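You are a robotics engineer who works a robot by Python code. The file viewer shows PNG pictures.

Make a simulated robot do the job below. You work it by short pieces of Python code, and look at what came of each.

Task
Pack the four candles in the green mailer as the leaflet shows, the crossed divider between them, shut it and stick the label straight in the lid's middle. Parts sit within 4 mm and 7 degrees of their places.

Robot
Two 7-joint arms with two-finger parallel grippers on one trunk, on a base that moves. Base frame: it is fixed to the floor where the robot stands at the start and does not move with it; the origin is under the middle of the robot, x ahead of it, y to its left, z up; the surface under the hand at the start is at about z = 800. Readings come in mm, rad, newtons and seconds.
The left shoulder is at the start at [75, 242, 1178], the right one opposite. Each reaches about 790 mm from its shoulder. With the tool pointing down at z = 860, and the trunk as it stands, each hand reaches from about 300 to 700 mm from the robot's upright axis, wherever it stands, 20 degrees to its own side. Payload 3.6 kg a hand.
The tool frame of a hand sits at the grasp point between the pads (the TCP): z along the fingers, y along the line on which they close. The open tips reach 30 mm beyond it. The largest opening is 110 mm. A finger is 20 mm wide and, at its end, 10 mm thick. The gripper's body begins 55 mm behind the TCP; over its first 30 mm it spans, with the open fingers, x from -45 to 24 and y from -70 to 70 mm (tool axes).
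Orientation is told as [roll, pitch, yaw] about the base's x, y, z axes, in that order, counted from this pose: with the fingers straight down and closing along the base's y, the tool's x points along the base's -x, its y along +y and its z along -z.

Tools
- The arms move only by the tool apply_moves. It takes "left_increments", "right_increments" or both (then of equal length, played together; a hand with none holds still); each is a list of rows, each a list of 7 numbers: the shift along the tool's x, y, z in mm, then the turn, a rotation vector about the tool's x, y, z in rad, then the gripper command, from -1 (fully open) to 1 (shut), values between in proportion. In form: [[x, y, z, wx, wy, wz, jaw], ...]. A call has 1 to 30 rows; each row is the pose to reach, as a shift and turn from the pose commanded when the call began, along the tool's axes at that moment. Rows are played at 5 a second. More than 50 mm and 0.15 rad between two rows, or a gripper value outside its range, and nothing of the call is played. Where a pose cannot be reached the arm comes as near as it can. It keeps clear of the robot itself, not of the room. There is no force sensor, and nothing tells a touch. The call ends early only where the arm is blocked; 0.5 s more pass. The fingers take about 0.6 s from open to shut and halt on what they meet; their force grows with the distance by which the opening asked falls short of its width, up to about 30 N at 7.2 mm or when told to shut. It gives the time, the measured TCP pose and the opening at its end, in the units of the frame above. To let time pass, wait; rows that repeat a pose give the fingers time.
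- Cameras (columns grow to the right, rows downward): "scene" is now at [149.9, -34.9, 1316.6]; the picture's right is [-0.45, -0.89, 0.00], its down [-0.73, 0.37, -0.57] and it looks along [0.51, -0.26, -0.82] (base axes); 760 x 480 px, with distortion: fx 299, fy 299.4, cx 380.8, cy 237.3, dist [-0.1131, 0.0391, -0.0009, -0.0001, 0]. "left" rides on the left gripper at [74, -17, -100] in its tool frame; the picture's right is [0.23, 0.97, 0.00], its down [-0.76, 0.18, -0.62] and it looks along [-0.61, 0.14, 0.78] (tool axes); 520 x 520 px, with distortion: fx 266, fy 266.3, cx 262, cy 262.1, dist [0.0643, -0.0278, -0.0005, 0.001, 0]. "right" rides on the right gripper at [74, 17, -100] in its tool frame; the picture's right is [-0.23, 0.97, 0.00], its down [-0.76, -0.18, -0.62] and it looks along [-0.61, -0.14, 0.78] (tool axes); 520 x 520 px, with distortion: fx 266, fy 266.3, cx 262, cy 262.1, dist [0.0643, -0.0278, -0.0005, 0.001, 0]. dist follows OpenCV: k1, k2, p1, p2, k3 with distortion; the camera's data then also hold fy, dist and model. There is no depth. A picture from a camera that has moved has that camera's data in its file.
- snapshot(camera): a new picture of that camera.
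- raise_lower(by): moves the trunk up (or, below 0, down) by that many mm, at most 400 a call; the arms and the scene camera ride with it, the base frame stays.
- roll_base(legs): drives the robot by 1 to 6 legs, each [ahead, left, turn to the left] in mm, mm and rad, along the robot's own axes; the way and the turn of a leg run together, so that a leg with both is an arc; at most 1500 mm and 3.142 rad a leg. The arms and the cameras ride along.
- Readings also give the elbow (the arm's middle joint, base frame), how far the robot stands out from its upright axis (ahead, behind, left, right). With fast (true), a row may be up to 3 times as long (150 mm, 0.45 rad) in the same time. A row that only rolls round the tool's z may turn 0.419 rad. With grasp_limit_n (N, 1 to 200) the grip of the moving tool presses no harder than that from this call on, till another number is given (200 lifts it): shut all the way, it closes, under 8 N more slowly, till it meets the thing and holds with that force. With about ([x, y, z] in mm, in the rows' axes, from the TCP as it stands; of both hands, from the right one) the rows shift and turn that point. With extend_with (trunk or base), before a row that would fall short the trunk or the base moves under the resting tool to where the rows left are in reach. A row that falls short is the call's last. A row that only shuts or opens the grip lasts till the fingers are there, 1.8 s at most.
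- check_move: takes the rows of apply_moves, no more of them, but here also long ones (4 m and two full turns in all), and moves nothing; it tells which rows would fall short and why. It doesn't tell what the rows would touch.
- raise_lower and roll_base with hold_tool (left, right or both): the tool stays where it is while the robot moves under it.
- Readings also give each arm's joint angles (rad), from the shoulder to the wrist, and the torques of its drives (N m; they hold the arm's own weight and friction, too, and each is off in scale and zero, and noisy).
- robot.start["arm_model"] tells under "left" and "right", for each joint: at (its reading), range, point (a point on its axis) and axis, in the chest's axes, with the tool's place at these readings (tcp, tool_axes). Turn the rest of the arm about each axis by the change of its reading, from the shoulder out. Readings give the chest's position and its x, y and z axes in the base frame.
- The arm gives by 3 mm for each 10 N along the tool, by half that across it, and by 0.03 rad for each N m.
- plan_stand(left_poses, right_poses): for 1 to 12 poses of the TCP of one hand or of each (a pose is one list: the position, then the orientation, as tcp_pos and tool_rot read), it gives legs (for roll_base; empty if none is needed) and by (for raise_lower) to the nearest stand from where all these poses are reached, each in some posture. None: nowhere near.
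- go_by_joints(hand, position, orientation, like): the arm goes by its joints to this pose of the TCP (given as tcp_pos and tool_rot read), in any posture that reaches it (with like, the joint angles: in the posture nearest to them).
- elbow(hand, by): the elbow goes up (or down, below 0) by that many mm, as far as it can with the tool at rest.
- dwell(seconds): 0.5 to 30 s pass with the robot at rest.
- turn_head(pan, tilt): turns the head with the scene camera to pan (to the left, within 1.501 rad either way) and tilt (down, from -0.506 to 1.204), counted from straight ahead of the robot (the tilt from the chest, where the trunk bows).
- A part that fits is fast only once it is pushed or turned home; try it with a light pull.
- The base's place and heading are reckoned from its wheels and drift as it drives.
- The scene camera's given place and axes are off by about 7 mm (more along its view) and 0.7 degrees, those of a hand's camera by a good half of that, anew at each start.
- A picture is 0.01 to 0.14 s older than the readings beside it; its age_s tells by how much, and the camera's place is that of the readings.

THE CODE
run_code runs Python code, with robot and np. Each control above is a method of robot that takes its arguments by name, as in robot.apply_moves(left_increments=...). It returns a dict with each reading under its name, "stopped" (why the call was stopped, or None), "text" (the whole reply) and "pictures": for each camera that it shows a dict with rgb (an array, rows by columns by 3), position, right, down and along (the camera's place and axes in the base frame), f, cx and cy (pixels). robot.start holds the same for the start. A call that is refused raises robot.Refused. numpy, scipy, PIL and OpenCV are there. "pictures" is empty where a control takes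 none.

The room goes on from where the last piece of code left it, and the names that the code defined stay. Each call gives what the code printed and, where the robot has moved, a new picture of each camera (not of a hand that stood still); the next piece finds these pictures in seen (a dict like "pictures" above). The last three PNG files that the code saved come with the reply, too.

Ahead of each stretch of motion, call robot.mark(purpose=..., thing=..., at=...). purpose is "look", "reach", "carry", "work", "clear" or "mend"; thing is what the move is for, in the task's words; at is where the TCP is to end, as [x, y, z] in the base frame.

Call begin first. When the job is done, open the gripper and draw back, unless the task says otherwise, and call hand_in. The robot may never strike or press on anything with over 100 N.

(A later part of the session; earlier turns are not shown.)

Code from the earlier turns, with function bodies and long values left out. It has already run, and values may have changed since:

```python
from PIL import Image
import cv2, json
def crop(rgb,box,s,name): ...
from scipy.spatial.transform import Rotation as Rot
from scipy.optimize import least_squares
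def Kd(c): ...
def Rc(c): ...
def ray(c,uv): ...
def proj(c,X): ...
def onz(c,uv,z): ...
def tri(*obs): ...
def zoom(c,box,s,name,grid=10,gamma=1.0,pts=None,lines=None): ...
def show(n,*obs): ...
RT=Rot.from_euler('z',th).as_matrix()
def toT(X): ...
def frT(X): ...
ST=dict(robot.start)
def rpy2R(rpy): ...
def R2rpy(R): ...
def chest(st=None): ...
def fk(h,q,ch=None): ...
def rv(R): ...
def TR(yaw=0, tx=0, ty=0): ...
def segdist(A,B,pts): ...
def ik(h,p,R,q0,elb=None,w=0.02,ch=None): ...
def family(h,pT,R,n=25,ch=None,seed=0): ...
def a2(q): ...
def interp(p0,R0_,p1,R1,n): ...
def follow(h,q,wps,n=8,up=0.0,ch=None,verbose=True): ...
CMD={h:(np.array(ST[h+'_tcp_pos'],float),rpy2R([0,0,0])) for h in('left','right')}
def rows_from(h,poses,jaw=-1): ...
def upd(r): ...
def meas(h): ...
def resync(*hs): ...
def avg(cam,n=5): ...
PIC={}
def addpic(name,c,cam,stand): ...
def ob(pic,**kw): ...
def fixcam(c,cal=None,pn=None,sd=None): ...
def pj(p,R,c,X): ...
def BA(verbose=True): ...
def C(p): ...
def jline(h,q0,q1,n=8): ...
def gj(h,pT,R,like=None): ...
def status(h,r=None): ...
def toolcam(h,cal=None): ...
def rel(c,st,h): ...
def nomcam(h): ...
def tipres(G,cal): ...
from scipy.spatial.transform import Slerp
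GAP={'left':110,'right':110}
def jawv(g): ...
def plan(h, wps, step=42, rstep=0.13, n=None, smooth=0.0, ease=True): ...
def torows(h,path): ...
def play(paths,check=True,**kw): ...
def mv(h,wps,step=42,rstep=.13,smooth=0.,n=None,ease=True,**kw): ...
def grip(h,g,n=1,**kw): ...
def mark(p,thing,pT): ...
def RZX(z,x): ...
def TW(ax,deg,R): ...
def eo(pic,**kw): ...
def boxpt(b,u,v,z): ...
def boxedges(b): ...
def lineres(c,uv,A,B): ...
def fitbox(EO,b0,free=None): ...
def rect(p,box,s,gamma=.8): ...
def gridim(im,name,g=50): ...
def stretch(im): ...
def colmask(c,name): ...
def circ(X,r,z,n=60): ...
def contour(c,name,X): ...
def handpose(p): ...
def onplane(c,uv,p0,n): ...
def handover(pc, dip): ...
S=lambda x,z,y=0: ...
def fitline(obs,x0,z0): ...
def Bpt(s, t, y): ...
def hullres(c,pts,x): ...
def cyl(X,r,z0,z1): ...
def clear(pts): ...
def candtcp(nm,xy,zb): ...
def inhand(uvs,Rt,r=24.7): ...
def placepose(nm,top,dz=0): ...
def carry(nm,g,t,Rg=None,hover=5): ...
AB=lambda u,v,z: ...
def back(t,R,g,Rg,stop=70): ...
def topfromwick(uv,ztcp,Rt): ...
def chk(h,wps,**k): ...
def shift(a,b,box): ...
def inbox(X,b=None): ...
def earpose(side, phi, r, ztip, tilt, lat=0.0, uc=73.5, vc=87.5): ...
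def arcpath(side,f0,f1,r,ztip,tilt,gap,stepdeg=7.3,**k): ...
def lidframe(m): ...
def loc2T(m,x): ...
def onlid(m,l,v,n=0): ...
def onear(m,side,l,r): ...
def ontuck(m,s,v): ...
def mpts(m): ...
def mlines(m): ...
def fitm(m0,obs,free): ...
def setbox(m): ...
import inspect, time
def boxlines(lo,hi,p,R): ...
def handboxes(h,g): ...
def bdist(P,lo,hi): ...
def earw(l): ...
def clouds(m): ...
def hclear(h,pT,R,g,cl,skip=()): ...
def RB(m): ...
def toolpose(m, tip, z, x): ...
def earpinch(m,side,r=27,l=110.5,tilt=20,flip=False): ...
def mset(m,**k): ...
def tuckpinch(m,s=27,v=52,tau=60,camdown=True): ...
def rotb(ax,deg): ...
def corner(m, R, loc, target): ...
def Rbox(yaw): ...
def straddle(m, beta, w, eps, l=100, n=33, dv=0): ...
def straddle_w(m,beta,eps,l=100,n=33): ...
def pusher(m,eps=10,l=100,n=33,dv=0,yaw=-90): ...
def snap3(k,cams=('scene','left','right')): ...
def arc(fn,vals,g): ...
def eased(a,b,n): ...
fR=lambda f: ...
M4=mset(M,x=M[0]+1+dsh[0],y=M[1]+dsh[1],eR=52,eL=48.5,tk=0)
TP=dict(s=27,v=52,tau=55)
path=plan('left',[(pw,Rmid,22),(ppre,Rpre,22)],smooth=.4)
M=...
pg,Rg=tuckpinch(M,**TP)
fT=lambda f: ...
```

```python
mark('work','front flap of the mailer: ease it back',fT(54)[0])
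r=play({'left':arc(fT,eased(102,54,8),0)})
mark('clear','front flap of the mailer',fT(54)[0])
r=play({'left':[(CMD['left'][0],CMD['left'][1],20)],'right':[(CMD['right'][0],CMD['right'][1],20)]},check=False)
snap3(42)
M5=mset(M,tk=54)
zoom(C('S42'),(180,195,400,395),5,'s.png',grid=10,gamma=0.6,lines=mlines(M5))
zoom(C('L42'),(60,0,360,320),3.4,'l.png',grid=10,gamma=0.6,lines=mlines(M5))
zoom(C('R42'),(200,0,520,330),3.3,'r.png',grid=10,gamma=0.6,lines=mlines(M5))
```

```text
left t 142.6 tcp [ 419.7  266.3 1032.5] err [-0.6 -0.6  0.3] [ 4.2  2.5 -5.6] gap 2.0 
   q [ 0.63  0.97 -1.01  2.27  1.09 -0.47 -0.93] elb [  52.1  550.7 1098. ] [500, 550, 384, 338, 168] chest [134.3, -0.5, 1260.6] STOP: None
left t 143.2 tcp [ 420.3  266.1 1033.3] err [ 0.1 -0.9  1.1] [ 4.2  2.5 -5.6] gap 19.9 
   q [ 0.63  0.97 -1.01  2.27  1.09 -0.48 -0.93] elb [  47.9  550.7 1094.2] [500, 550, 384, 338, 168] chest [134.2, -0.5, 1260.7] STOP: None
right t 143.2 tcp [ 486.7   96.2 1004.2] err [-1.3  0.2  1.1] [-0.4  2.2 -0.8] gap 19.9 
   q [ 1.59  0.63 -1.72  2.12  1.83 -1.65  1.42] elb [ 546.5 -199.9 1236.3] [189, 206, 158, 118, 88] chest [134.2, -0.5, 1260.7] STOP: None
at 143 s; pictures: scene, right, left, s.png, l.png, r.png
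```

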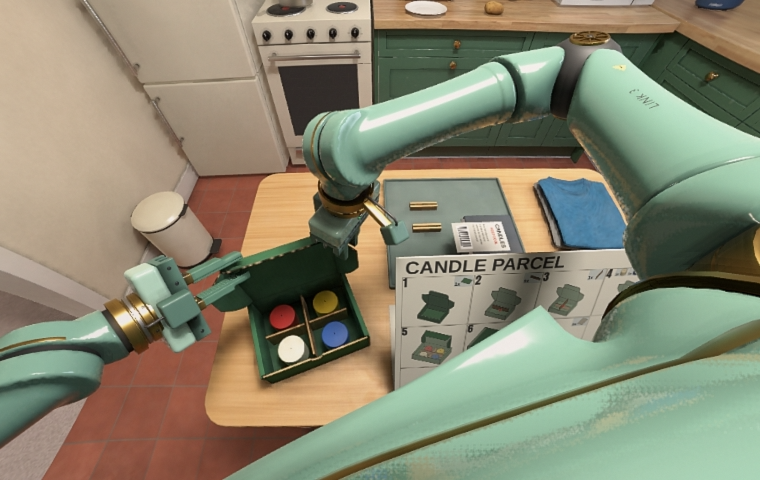

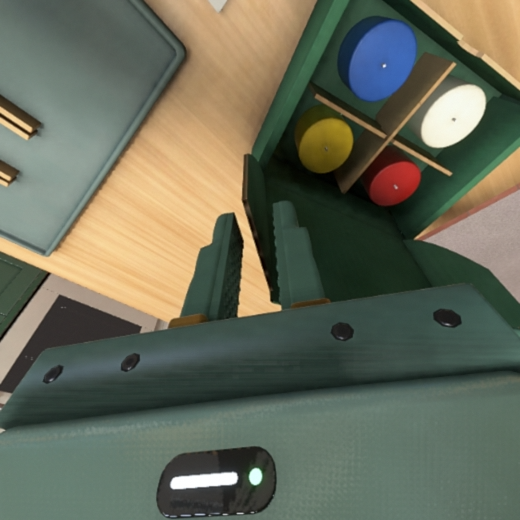

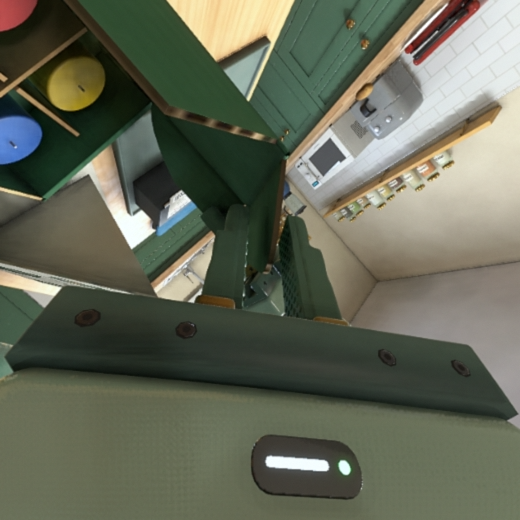

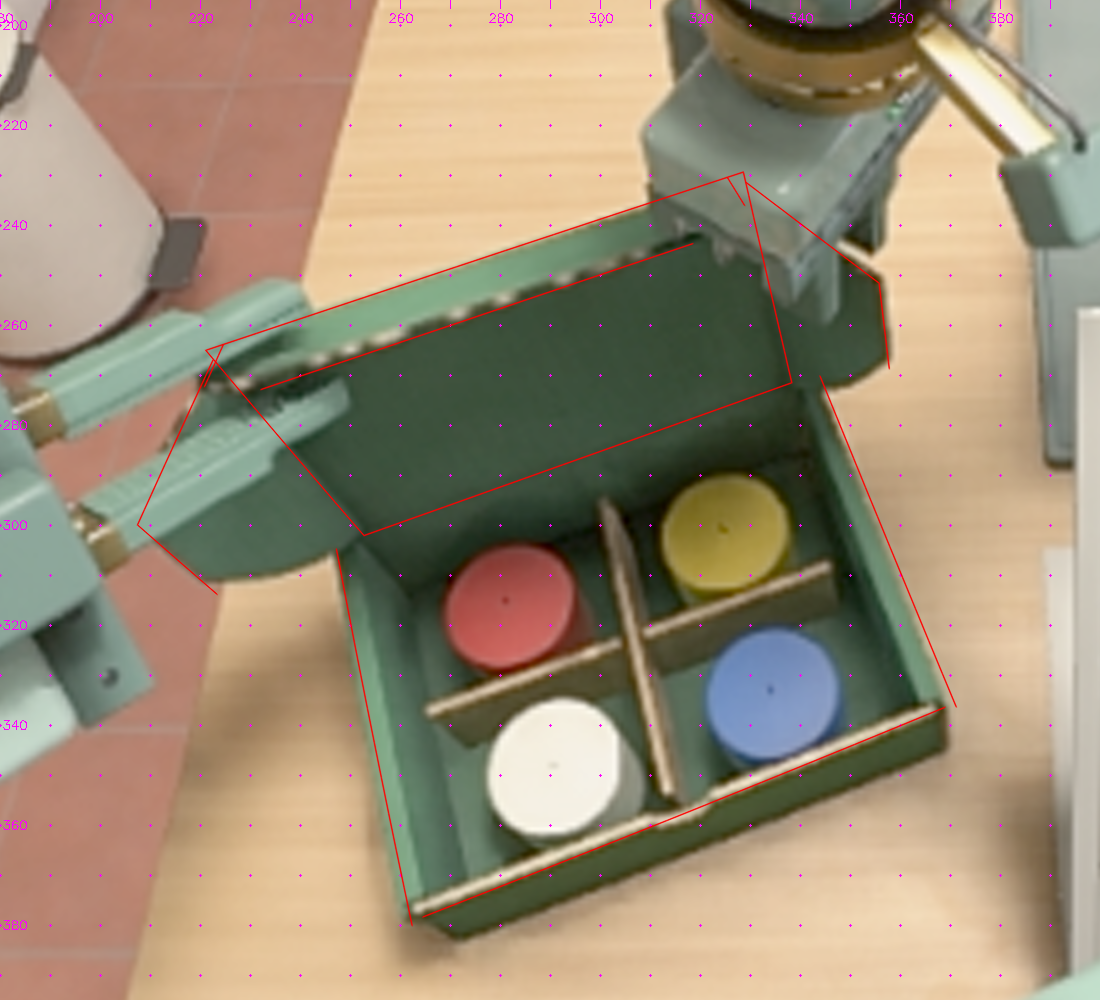

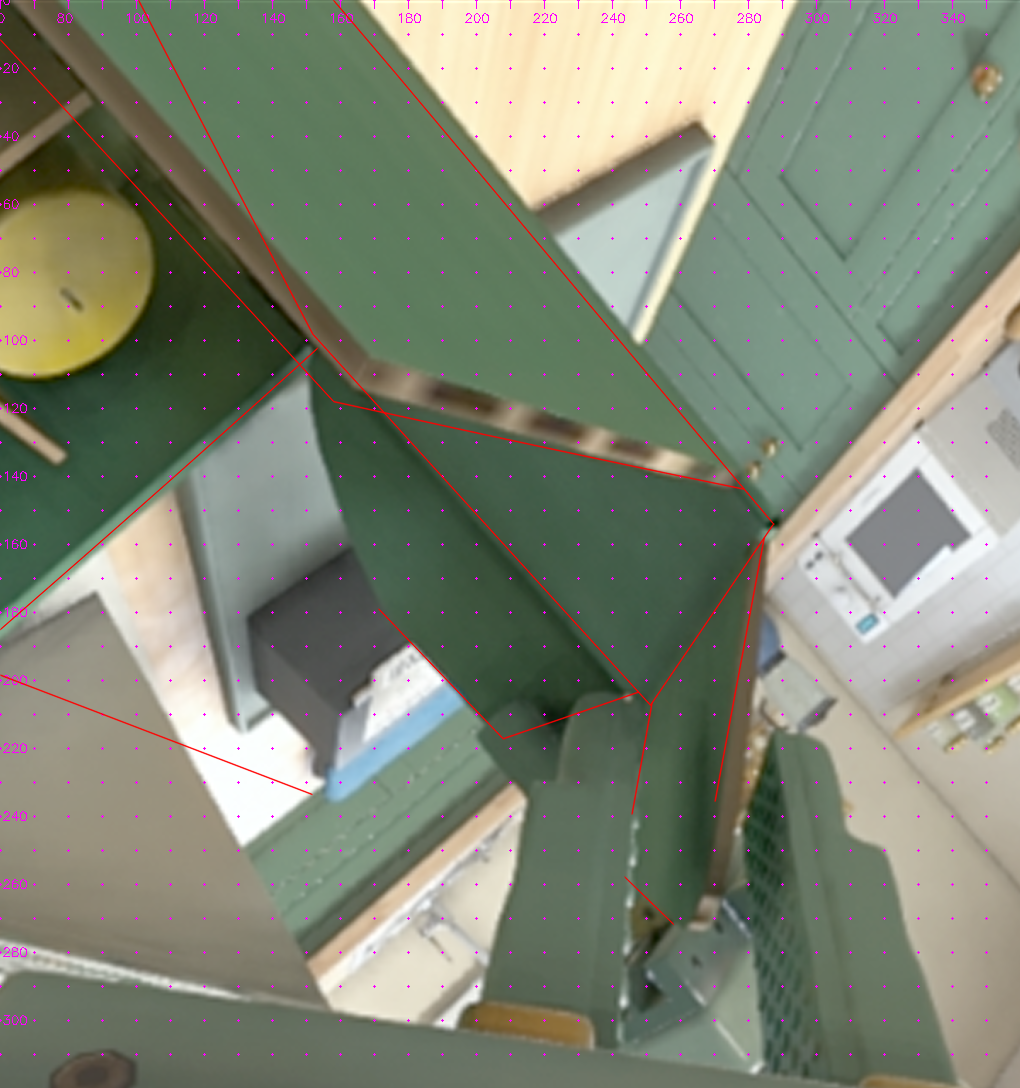

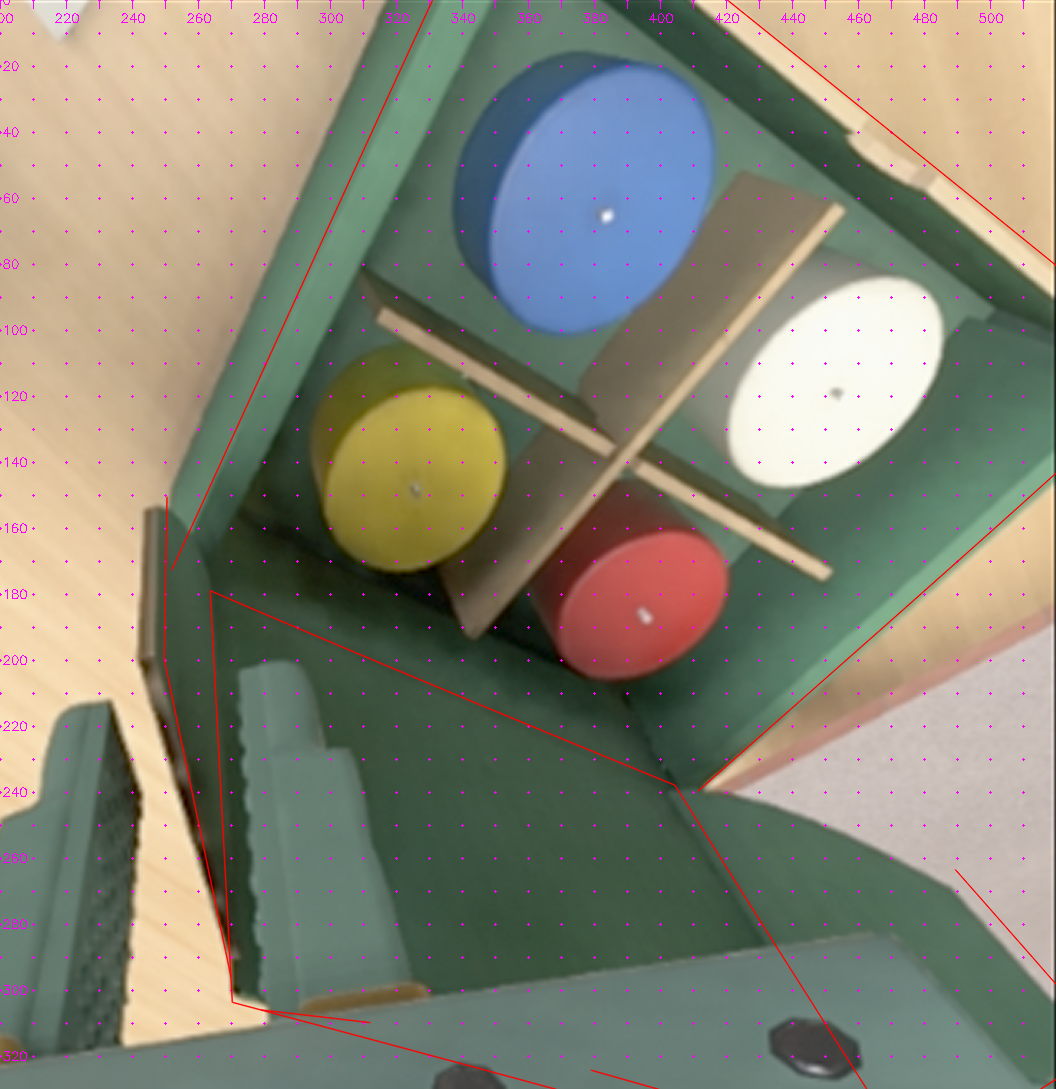

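```python
zoom(C('R41'),(280,0,520,240),4.4,'l.png',grid=10,gamma=0.6)
zoom(C('R42'),(280,0,520,240),4.4,'r.png',grid=10,gamma=0.6)
a=PIC['S41']['rgb'].astype(float);b=PIC['S42']['rgb'].astype(float)
g=lambda x:(255*(x.mean(2)/255)**.6)
d=np.stack([g(a),g(b),g(b)],2).astype(np.uint8)
zoom(d,(240,260,380,390),8,'s.png',grid=0)
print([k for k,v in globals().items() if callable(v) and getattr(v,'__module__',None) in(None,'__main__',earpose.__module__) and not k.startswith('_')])
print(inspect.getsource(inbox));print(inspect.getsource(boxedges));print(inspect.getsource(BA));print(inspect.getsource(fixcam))
```

```text
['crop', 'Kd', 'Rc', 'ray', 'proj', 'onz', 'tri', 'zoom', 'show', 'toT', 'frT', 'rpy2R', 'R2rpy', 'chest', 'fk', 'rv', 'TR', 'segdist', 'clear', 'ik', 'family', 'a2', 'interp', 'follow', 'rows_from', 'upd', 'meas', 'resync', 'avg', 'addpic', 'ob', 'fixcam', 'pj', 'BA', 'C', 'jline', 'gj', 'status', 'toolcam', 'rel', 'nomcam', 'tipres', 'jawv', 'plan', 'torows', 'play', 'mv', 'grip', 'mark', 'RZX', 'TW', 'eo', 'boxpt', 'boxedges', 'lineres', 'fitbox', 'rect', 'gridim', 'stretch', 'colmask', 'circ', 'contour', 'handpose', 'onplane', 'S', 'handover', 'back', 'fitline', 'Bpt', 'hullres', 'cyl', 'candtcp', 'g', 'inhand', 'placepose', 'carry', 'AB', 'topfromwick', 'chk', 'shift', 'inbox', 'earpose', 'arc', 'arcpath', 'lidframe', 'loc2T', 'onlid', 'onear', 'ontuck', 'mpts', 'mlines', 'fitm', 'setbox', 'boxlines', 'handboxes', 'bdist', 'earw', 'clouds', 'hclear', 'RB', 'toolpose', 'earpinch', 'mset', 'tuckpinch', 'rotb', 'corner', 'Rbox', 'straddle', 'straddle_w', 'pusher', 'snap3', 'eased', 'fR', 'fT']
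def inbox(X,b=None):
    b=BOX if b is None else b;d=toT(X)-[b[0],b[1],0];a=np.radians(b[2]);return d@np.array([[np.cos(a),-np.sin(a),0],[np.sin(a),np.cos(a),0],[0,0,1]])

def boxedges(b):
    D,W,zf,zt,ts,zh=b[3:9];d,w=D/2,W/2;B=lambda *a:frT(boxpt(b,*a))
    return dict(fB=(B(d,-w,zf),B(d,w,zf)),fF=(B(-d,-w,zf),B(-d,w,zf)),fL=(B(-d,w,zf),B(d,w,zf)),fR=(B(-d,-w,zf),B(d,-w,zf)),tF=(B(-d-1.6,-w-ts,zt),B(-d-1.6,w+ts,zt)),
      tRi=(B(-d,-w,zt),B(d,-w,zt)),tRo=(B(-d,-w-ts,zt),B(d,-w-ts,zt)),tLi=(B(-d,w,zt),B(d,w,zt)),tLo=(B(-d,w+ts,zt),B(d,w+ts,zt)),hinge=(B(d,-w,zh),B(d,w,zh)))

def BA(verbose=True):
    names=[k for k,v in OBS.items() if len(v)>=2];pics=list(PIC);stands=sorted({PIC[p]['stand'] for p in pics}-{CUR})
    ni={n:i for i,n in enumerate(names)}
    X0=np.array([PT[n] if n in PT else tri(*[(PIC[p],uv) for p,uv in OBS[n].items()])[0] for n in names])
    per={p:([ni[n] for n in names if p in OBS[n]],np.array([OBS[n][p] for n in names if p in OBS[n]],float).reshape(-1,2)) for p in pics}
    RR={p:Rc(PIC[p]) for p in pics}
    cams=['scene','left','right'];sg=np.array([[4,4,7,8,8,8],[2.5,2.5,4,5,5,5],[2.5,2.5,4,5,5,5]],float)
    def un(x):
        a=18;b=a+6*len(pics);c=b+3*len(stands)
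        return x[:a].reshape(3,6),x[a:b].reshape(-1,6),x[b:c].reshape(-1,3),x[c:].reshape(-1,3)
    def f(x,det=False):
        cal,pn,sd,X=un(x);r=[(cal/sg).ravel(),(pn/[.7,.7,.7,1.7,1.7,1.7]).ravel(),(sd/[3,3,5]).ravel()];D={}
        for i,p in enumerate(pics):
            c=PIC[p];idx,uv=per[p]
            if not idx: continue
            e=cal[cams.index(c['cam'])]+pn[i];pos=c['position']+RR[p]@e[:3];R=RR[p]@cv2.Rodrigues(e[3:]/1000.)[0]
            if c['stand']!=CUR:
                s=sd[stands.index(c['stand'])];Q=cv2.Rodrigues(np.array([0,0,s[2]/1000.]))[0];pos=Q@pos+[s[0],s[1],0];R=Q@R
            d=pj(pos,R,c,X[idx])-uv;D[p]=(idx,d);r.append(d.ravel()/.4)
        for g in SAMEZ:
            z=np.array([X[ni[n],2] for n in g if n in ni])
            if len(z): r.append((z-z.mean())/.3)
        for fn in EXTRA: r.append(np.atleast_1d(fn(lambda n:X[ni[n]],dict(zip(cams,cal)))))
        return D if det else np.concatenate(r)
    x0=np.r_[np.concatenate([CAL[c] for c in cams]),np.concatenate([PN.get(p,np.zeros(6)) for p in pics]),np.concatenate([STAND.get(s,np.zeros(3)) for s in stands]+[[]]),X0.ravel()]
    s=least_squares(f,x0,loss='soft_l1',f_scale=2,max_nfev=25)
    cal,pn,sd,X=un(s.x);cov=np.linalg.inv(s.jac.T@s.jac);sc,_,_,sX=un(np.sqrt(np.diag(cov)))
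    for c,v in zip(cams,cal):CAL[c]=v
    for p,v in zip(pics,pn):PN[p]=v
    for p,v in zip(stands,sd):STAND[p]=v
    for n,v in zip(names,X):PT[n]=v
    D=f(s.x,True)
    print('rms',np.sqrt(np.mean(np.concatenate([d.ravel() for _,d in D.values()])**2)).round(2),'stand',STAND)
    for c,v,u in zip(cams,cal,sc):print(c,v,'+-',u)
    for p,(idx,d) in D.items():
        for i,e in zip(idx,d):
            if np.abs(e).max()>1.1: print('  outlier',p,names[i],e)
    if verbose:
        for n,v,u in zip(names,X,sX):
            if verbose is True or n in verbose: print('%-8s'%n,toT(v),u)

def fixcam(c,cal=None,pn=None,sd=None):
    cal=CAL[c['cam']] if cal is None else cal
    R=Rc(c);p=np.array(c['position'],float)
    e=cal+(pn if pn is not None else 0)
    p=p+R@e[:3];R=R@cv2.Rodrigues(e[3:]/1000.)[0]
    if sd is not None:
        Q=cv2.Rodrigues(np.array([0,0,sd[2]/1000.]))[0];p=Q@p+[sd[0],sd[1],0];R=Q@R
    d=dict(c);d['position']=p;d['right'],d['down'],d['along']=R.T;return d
at 143 s; pictures: l.png, r.png, s.png
```

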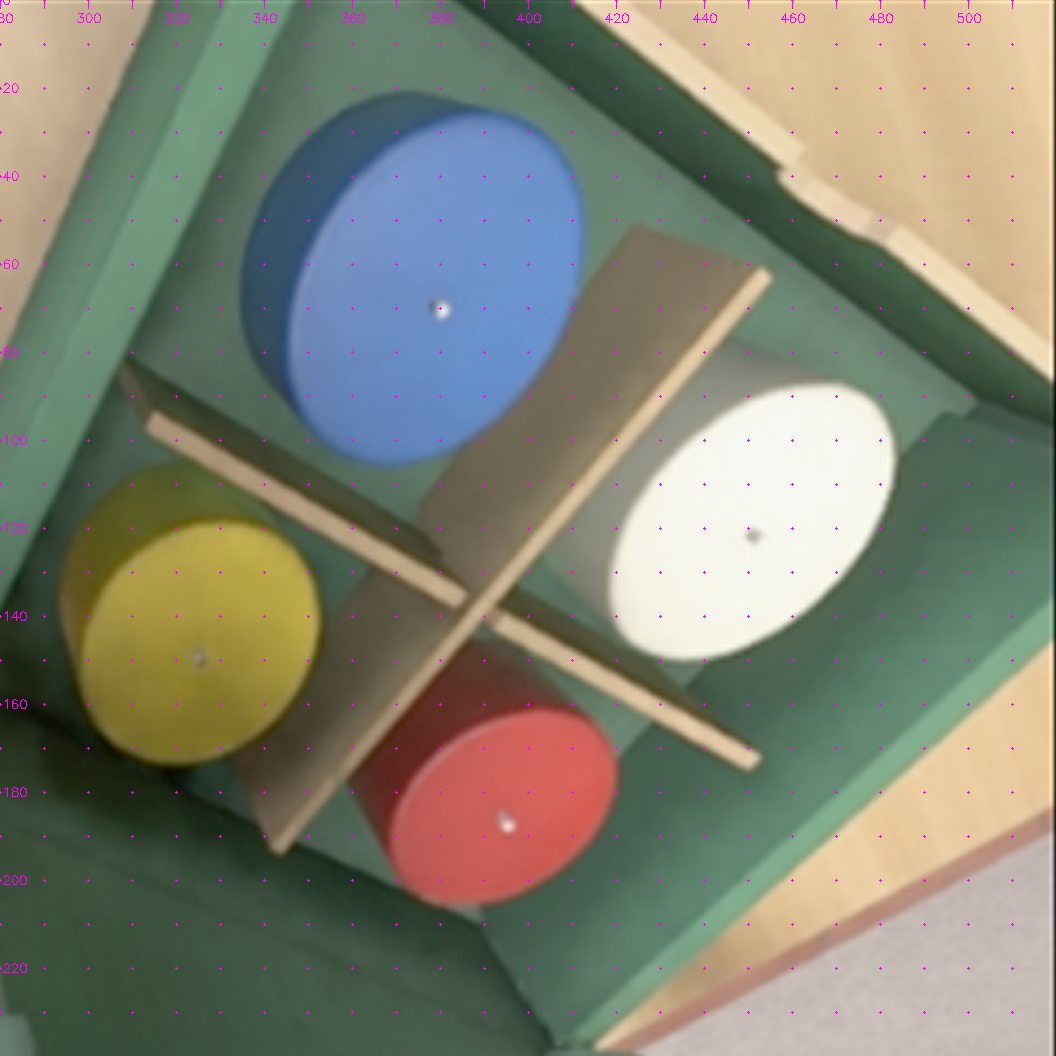

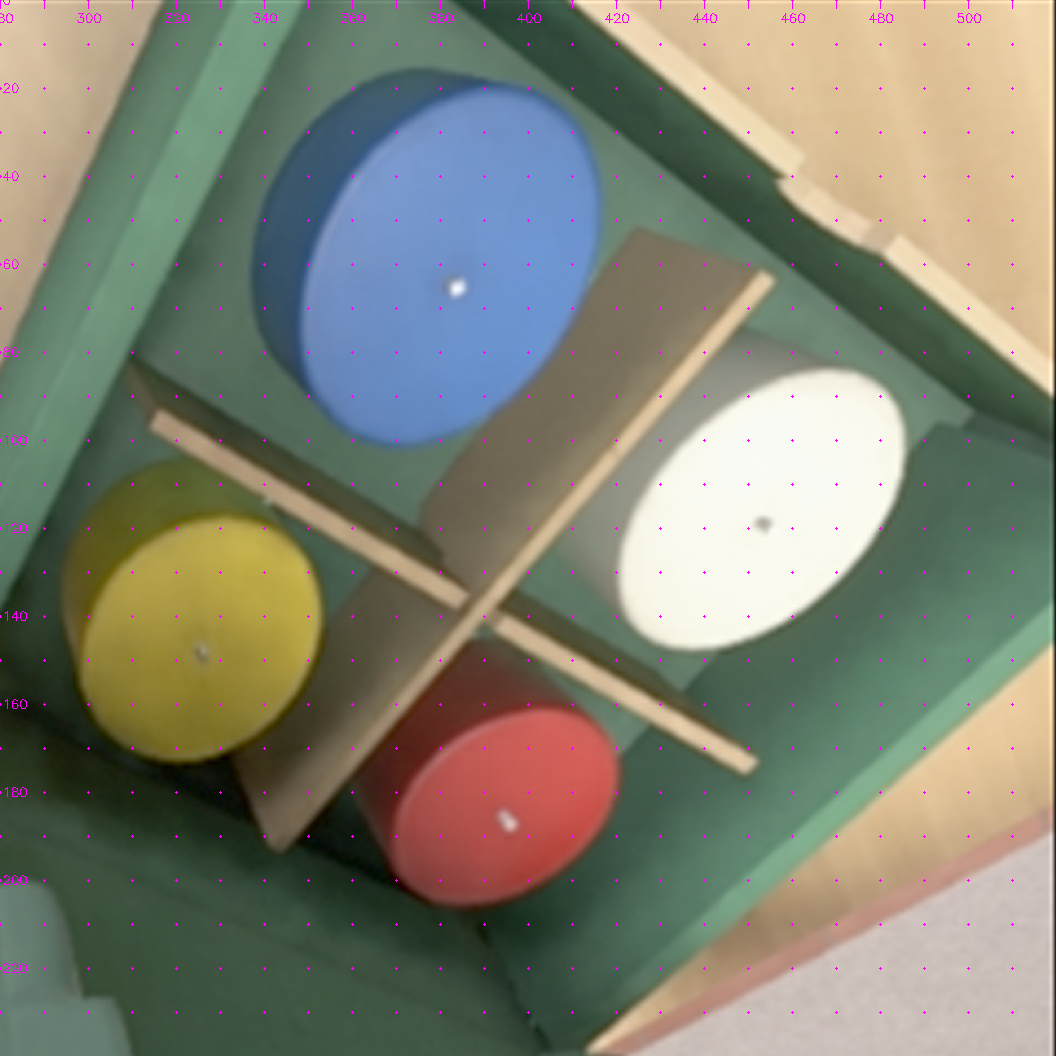

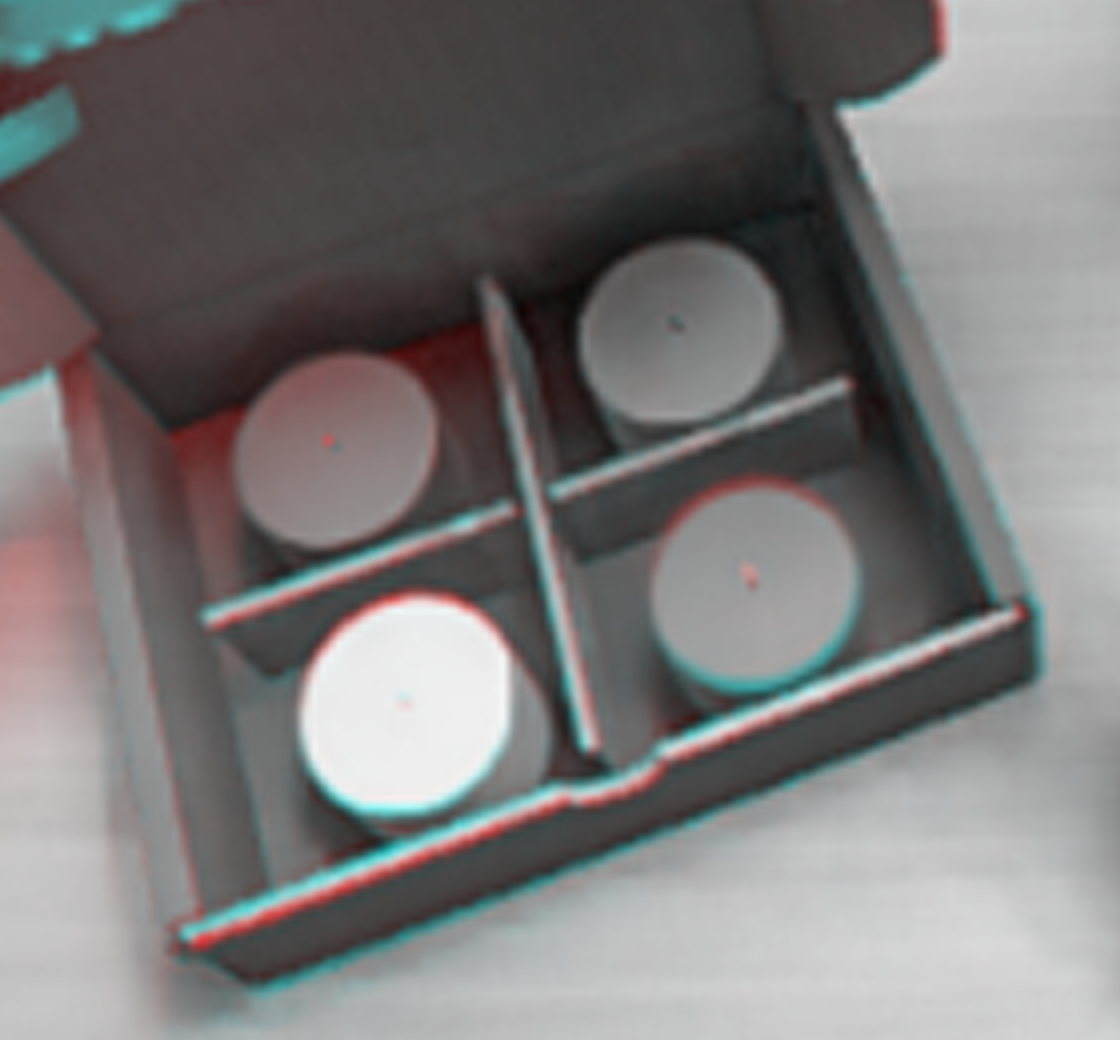

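```python
def z2(u,v,x0=280,y0=0,s=4.4): return (x0+u/s,y0+v/s)
F41=dict(blu=(441,309,848),whi=(753,536,848),yel=(199,657,848),red=(508,824,848),sF=(766,273,849),sB=(279,850,849),lR=(152,421,849),lL=(756,764,849),x=(479,606,849),n1=(803,151,861),n2=(899,227,861),fR=(128,352,803.5),sFb=(636,226,803.5))
F42=dict(blu=(457,287,848),whi=(763,524,848),yel=(202,652,848),red=(510,824,848),sF=(768,277,849),sB=(278,849,849),lR=(156,419,849),lL=(752,768,849),x=(479,607,849),n1=(803,156,861),n2=(898,236,861),fR=(132,352,803.5),sFb=(638,228,803.5))
for k in F41:
    a=inbox(onz(C('R41'),z2(*F41[k][:2]),F41[k][2]));b=inbox(onz(C('R42'),z2(*F42[k][:2]),F42[k][2]));print(k,a[:2],b[:2],(b-a)[:2])
```

```text
blu [-34.2 -40.4] [-37.5 -39.9] [-3.4  0.4]
whi [-31.3  40.8] [-33.3  40.9] [-2.   0.1]
yel [ 31.2 -44.1] [ 30.3 -44.1] [-0.9  0. ]
red [33.9 43.7] [34.1 44.4] [0.2 0.7]
sF [-60.6   5.7] [-60.2   6.7] [0.4 1. ]
sB [60.3 -1.2] [60.5 -1.5] [ 0.2 -0.3]
lR [ -0.1 -76.8] [ -0.6 -76.3] [-0.5  0.5]
lL [ 0.7 82.1] [ 2.1 82.5] [1.4 0.4]
x [-0.2  1.2] [0.2 1.5] [0.4 0.3]
n1 [-72.   -9.8] [-71.5  -9. ] [0.5 0.7]
n2 [-72.1  12.3] [-71.2  13.5] [1.  1.2]
fR [ -2.2 -75.5] [ -2.5 -74.7] [-0.2  0.9]
sFb [-60.3   3.7] [-60.    4.6] [0.3 0.9]
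at 143 s; pictures: none, as the robot has not moved
```

```python
M=mset(M,x=M[0]+.1,y=M[1]+1.0,yaw=19.5,lid=90.3,eL=42,eR=50,tk=51);setbox(M)
def bp(u,v,z): return np.array(loc2T(M,(u,v,z)))
def RX(R): return RT@RB(M)@R
def sweep(h,path,m,skip=()):
    cl=clouds(m);best={}
    prev=(CMD[h][0],CMD[h][1],GAP[h])
    for i,(p,R,g) in enumerate(path):
        for (pp,RR),gg in zip(interp(prev[0],prev[1],p,R,2),((g+prev[2])/2,g)):
            for k,v in hclear(h,toT(pp),RR,gg,cl,skip).items():
                if k not in best or v[0]<best[k][0]: best[k]=(v[0],v[1],i)
        prev=(p,R,g)
    print(h,len(path),'rows',best)
pl,Rl=CMD['left'];pr,Rr=CMD['right']
Rv=RX(Rbox(-90));sl=Slerp([0,1],Rot.from_matrix([Rl,Rv]))
pathL=plan('left',[(toT(pl-48*Rl[:,2]),sl(.05).as_matrix(),20),(bp(-30,110,1025),sl(.45).as_matrix(),14),(bp(-42,20,975),sl(.9).as_matrix(),12),(bp(-37,-41,925),Rv,12)],smooth=.7)
Rr2=RX(rotb('x',5)@Rbox(20))
pathR=plan('right',[(toT(pr)+[2,0,42],Rr,20),(bp(118,-112,1062),Rr2,30)],smooth=.4)
sweep('left',pathL,M);sweep('right',pathR,M)
follow('left',np.array(ST['left_joint angles']),[(toT(p),R) for p,R,g in pathL[3::4]+pathL[-1:]])
follow('right',np.array(ST['right_joint angles']),[(toT(p),R) for p,R,g in pathR[-1:]])
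N=len(pathL);print(robot.check_move(left_increments=torows('left',pathL),right_increments=torows('right',pathR+[pathR[-1]]*(N-len(pathR))))['text'])
```

```text
left 14 rows {'lid': (27.0, 'tipP', 0), 'tuck': (3.6, 'tipP', 1), 'earL': (36.4, 'tipN', 0), 'earR': (53.6, 'body', 13), 'walls': (37.7, 'tipN', 13), 'leaf': (55.4, 'motor', 13)}
right 6 rows {'lid': (15.9, 'tipP', 2), 'tuck': (1.5, 'fP', 1), 'earL': (165.3, 'body', 0), 'earR': (7.1, 'tipN', 0), 'walls': (120.5, 'tipP', 0), 'leaf': (25.3, 'cam', 0)}
  [ 364.1  285.6 1035.8] [ 0.57  1.05 -0.85  2.49  1.17 -1.01 -0.48] elb [  26.7  560.2 1113.5] [500, 571, 403, 358, 211] min 386 err 2.0
  [ 353.1  239.6 1004.2] [ 0.51  0.46 -0.78  2.47  1.56 -2.33  0.29] elb [ 119.5  449.7 1004.9] [475, 423, 315, 280, 164] min 315 err 4.7
  [378.6 155.4 946.1] [ 0.83  0.17 -1.23  2.01  1.83 -2.54  0.88] elb [ 232.8  394.7 1036.2] [400, 316, 164, 144, 80] min 164 err 0.0
  [389.2 131.8 925. ] [ 0.81  0.07 -1.25  1.87  1.77 -2.54  0.85] elb [ 239.6  364.4 1029.1] [368, 284, 125, 111, 60] min 125 err 0.0
  [ 559.   116.7 1062. ] [ 1.71  0.6  -1.66  1.81  2.14 -1.7   1.45] elb [ 549.9 -187.4 1270.9] [209, 252, 248, 215, 180] min 169 err 0.0
left hand would fall short: row 5, 6, 7, 8 (row 5: joint 4 at its end (1 is at the shoulder); short by 10.0 mm and 0.105 rad; another posture of the arm reaches the last pose; with extend_with the robot looks for a place from which the rows are in reach)
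at 143 s; pictures: scene
```

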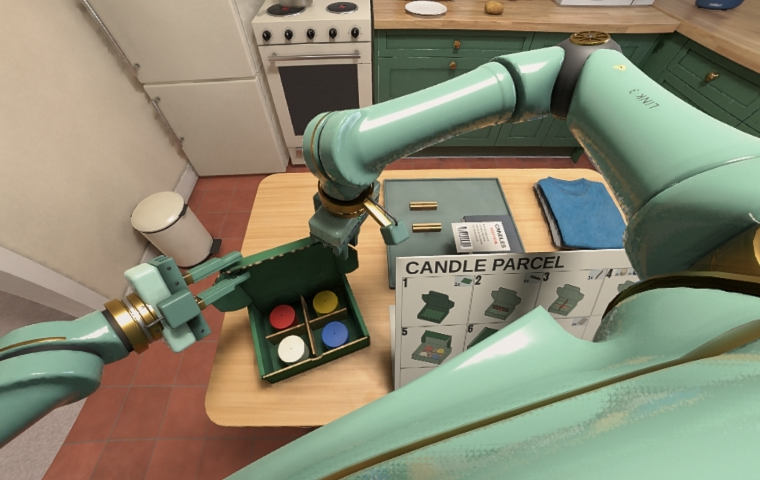

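```python
pathL=plan('left',[(toT(pl-48*Rl[:,2]),sl(.08).as_matrix(),20),(bp(12,135,1052),sl(.6).as_matrix(),16),(bp(-30,75,1010),sl(.92).as_matrix(),12),(bp(-40,0,955),Rv,12),(bp(-37,-41,925),Rv,12)],smooth=.7)
pathR=plan('right',[(bp(50,-120,1048),Rr,18),(bp(118,-112,1062),Rr2,30)],smooth=.4)
print(inbox(pr))
sweep('left',pathL,M);sweep('right',pathR,M)
follow('left',np.array(ST['left_joint angles']),[(toT(p),R) for p,R,g in pathL[2::3]+pathL[-1:]])
N=len(pathL);print(robot.check_move(left_increments=torows('left',pathL),right_increments=torows('right',pathR+[pathR[-1]]*(N-len(pathR))))['text'])
```

```text
[  44.2 -107.8 1003.1]
left 15 rows {'lid': (26.9, 'tipP', 0), 'tuck': (5.4, 'tipP', 1), 'earL': (36.3, 'tipN', 0), 'earR': (53.6, 'body', 14), 'walls': (37.7, 'tipN', 14), 'leaf': (55.4, 'motor', 14)}
right 6 rows {'lid': (19.1, 'tipP', 2), 'tuck': (7.2, 'fP', 0), 'earL': (167.1, 'body', 0), 'earR': (7.7, 'tipP', 0), 'walls': (120.4, 'tipP', 0), 'leaf': (25.2, 'cam', 0)}
  [ 383.6  300.9 1049.4] [ 0.72  1.12 -0.96  2.43  1.2  -0.83 -0.58] elb [  31.2  573.1 1140.6] [500, 588, 416, 371, 212] min 388 err 0.0
  [ 378.4  310.8 1051.4] [ 1.01  1.   -1.07  2.43  1.5  -1.42 -0.13] elb [  89.   575.  1154.6] [500, 566, 399, 360, 206] min 399 err 0.0
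  [ 364.9  271.7 1026.7] [ 1.27  0.71 -1.35  2.36  1.77 -1.87  0.43] elb [ 186.1  546.4 1167.4] [500, 494, 325, 294, 159] min 325 err 0.0
  [368.6 189.2 969.6] [ 1.3   0.33 -1.58  2.1   1.84 -1.98  0.76] elb [ 273.2  466.2 1151.1] [460, 381, 203, 181, 96] min 203 err 0.0
  [389.2 131.8 925. ] [ 1.2   0.13 -1.62  1.87  1.74 -1.95  0.74] elb [ 295.2  405.6 1119.4] [405, 311, 125, 111, 60] min 125 err 0.0
  [389.2 131.8 925. ] [ 1.2   0.13 -1.62  1.87  1.74 -1.95  0.74] elb [ 295.2  405.6 1119.4] [405, 311, 125, 111, 60] min 125 err 0.0
every row is in reach
at 143 s; pictures: scene
```

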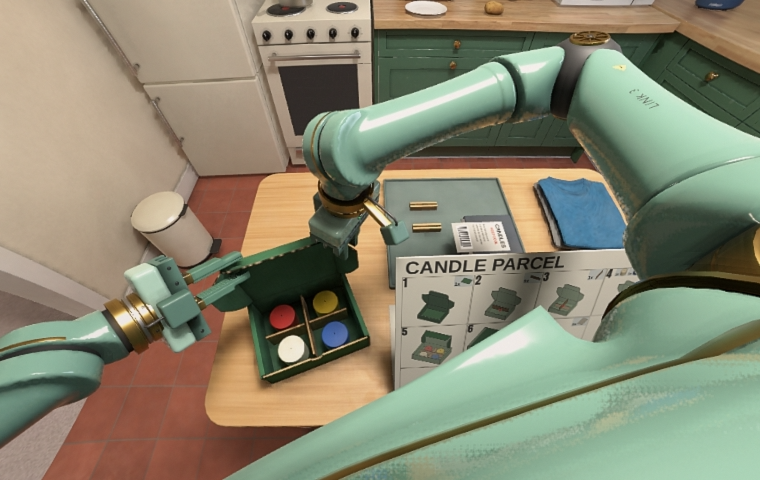

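```python
mark('mend','blue candle',toT(pathL[-1][0]))
r=play({'left':pathL,'right':pathR})
snap3(43)
zoom(C('L43'),(40,0,480,330),2.6,'l.png',grid=10,gamma=0.6)
```

```text
left t 146.7 tcp [387.3 130.3 925.4] err [-1.9 -1.6  0.4] [ 2.5 -1.2 -8.7] gap 12.8 
   q [ 1.2   0.12 -1.63  1.87  1.74 -1.96  0.74] elb [ 295.3  406.8 1119.5] [403, 309, 124, 109, 62] chest [133.2, -0.5, 1260.6] STOP: None
right t 146.7 tcp [ 558.7  117.5 1062.7] err [-0.3  0.8  0.7] [-1.6 -2.8  6.6] gap 30.0 
   q [ 1.72  0.6  -1.68  1.81  2.14 -1.69  1.44] elb [ 546.1 -187.1 1274.2] [210, 254, 248, 215, 180] chest [133.2, -0.5, 1260.6] STOP: None
at 147 s; pictures: scene, right, left, l.png
```

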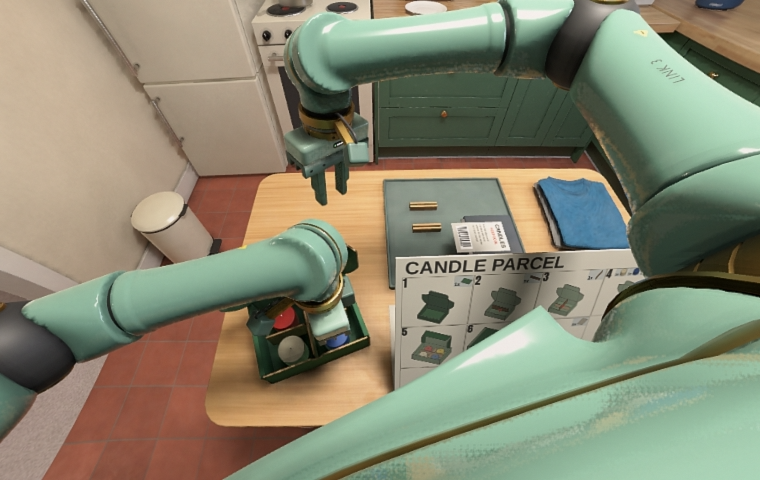

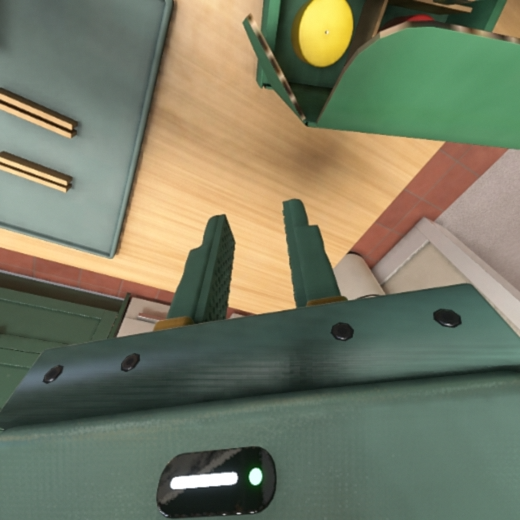

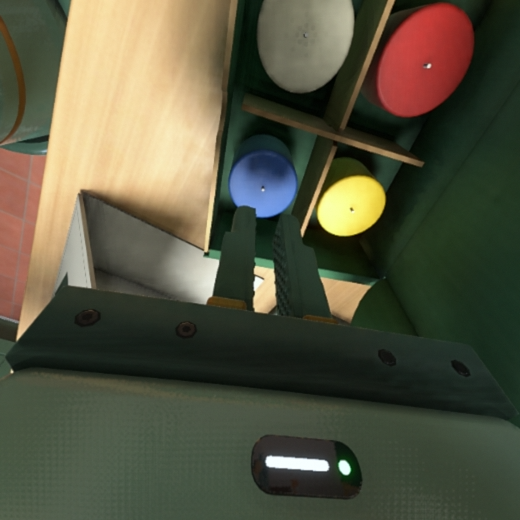

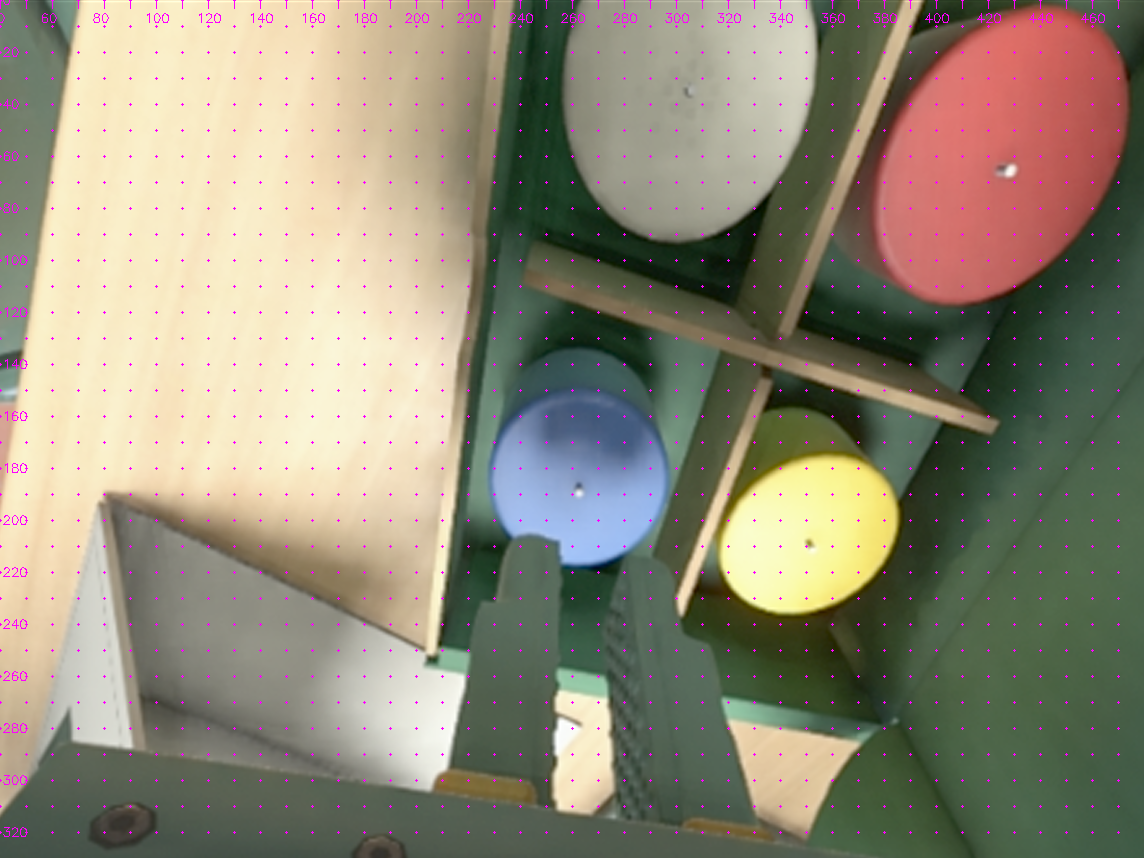

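```python
def topview(p,z,s=4.5,gamma=.6,ext=(-85,85,-110,110),m=None):
    m=M if m is None else m;c=C(p);U,V=np.meshgrid(np.arange(ext[1],ext[0],-1/s),np.arange(ext[3],ext[2],-1/s),indexing='ij')
    X=np.c_[U.ravel(),V.ravel(),np.full(U.size,z)]@RB(m).T+[m[0],m[1],0]
    q=pj(c['position'],Rc(c),c,X@RT.T).astype(np.float32).reshape(*U.shape,2)
    im=cv2.remap(c['rgb'],q[...,0],q[...,1],cv2.INTER_CUBIC);im=(255*(im/255.)**gamma).astype(np.uint8)
    px=lambda u,v:(int(round((ext[3]-v)*s)),int(round((ext[1]-u)*s)))
    for u in range(int(np.ceil(ext[0]/10))*10,ext[1]+1,10):
        if u%20==0: cv2.putText(im,str(u),(2,px(u,0)[1]+4),0,.42,(255,0,255),1)
        for v in range(int(np.ceil(ext[2]/10))*10,ext[3]+1,10): cv2.circle(im,px(u,v),1,(255,0,255),-1)
    for v in range(int(np.ceil(ext[2]/20))*20,ext[3]+1,20): cv2.putText(im,str(v),(px(0,v)[0]-10,14),0,.42,(255,0,255),1)
    return im,px
print(np.allclose(frT(np.array([1.,2,3])),RT@[1,2,3]))
def rimfit(p,uv0,z=845,r0=25.5,m=None,free_r=True):
    # edge of a candle's top along radial rays, in the box's axes
    m=M if m is None else m;c=C(p);img=cv2.GaussianBlur(c['rgb'].astype(np.float32),(0,0),.6);cen=np.array(uv0,float);r=r0
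    for it in range(3):
        P=[];W=[]
        for a in np.linspace(0,2*np.pi,90,endpoint=False):
            rr=r+np.arange(-3,3.01,.2);d=np.array([np.cos(a),np.sin(a)]);X=np.c_[cen+rr[:,None]*d,np.full(len(rr),z)]@RB(m).T+[m[0],m[1],0]
            q=pj(c['position'],Rc(c),c,X@RT.T).astype(np.float32)
            if q.min()<2 or q[:,0].max()>img.shape[1]-3 or q[:,1].max()>img.shape[0]-3: continue
            v=cv2.remap(img,q[None,:,0].copy(),q[None,:,1].copy(),cv2.INTER_LINEAR)[0];gr=np.linalg.norm(np.gradient(v,axis=0),axis=1)
            k=gr.argmax()
            if 1<k<len(rr)-2: w=np.maximum(gr-gr[k]*.6,0);P.append(cen+d*(rr@w/w.sum()));W.append(min(gr[k],8))
        P=np.array(P);W=np.array(W)/8
        s=least_squares(lambda x:W*(np.linalg.norm(P-x[:2],axis=1)-(x[2] if free_r else r0)),[*cen,r],loss='cauchy',f_scale=.25);cen=s.x[:2];r=s.x[2] if free_r else r0
    return cen,r,len(P),np.median(np.abs(s.fun))
for p in('L43','R42','S42'):
    for k,uv in dict(whi=(-34,41),blu=(-37,-41),yel=(30.5,-43),red=(33,44)).items(): print(p,k,*[np.round(x,2) for x in rimfit(p,uv)])
for z,n in((861,'s.png'),(849,'l.png'),(803.5,'r.png')): Image.fromarray(topview('L43',z)[0]).save(n)
```

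```text
True
L43 whi [-35.6  40.9] 24.46 58 0.05
L43 blu [-38.9 -41.6] 23.94 84 0.16
L43 yel [ 28.8 -44. ] 24.45 87 0.07
L43 red [31.3 42.4] 24.16 78 0.07
R42 whi [-34.1  40.3] 24.51 90 0.08
R42 blu [-37.7 -42.1] 24.13 89 0.1
R42 yel [ 30.6 -44.6] 24.41 90 0.09
R42 red [32.8 42. ] 24.49 90 0.1
S42 whi [-34.4  41.8] 24.61 90 0.22
S42 blu [-38.1 -40.8] 24.2 84 0.14
S42 yel [ 30.5 -43.4] 24.59 89 0.13
S42 red [32.5 43.3] 24.49 86 0.09
at 147 s; pictures: s.png, l.png, r.png
```

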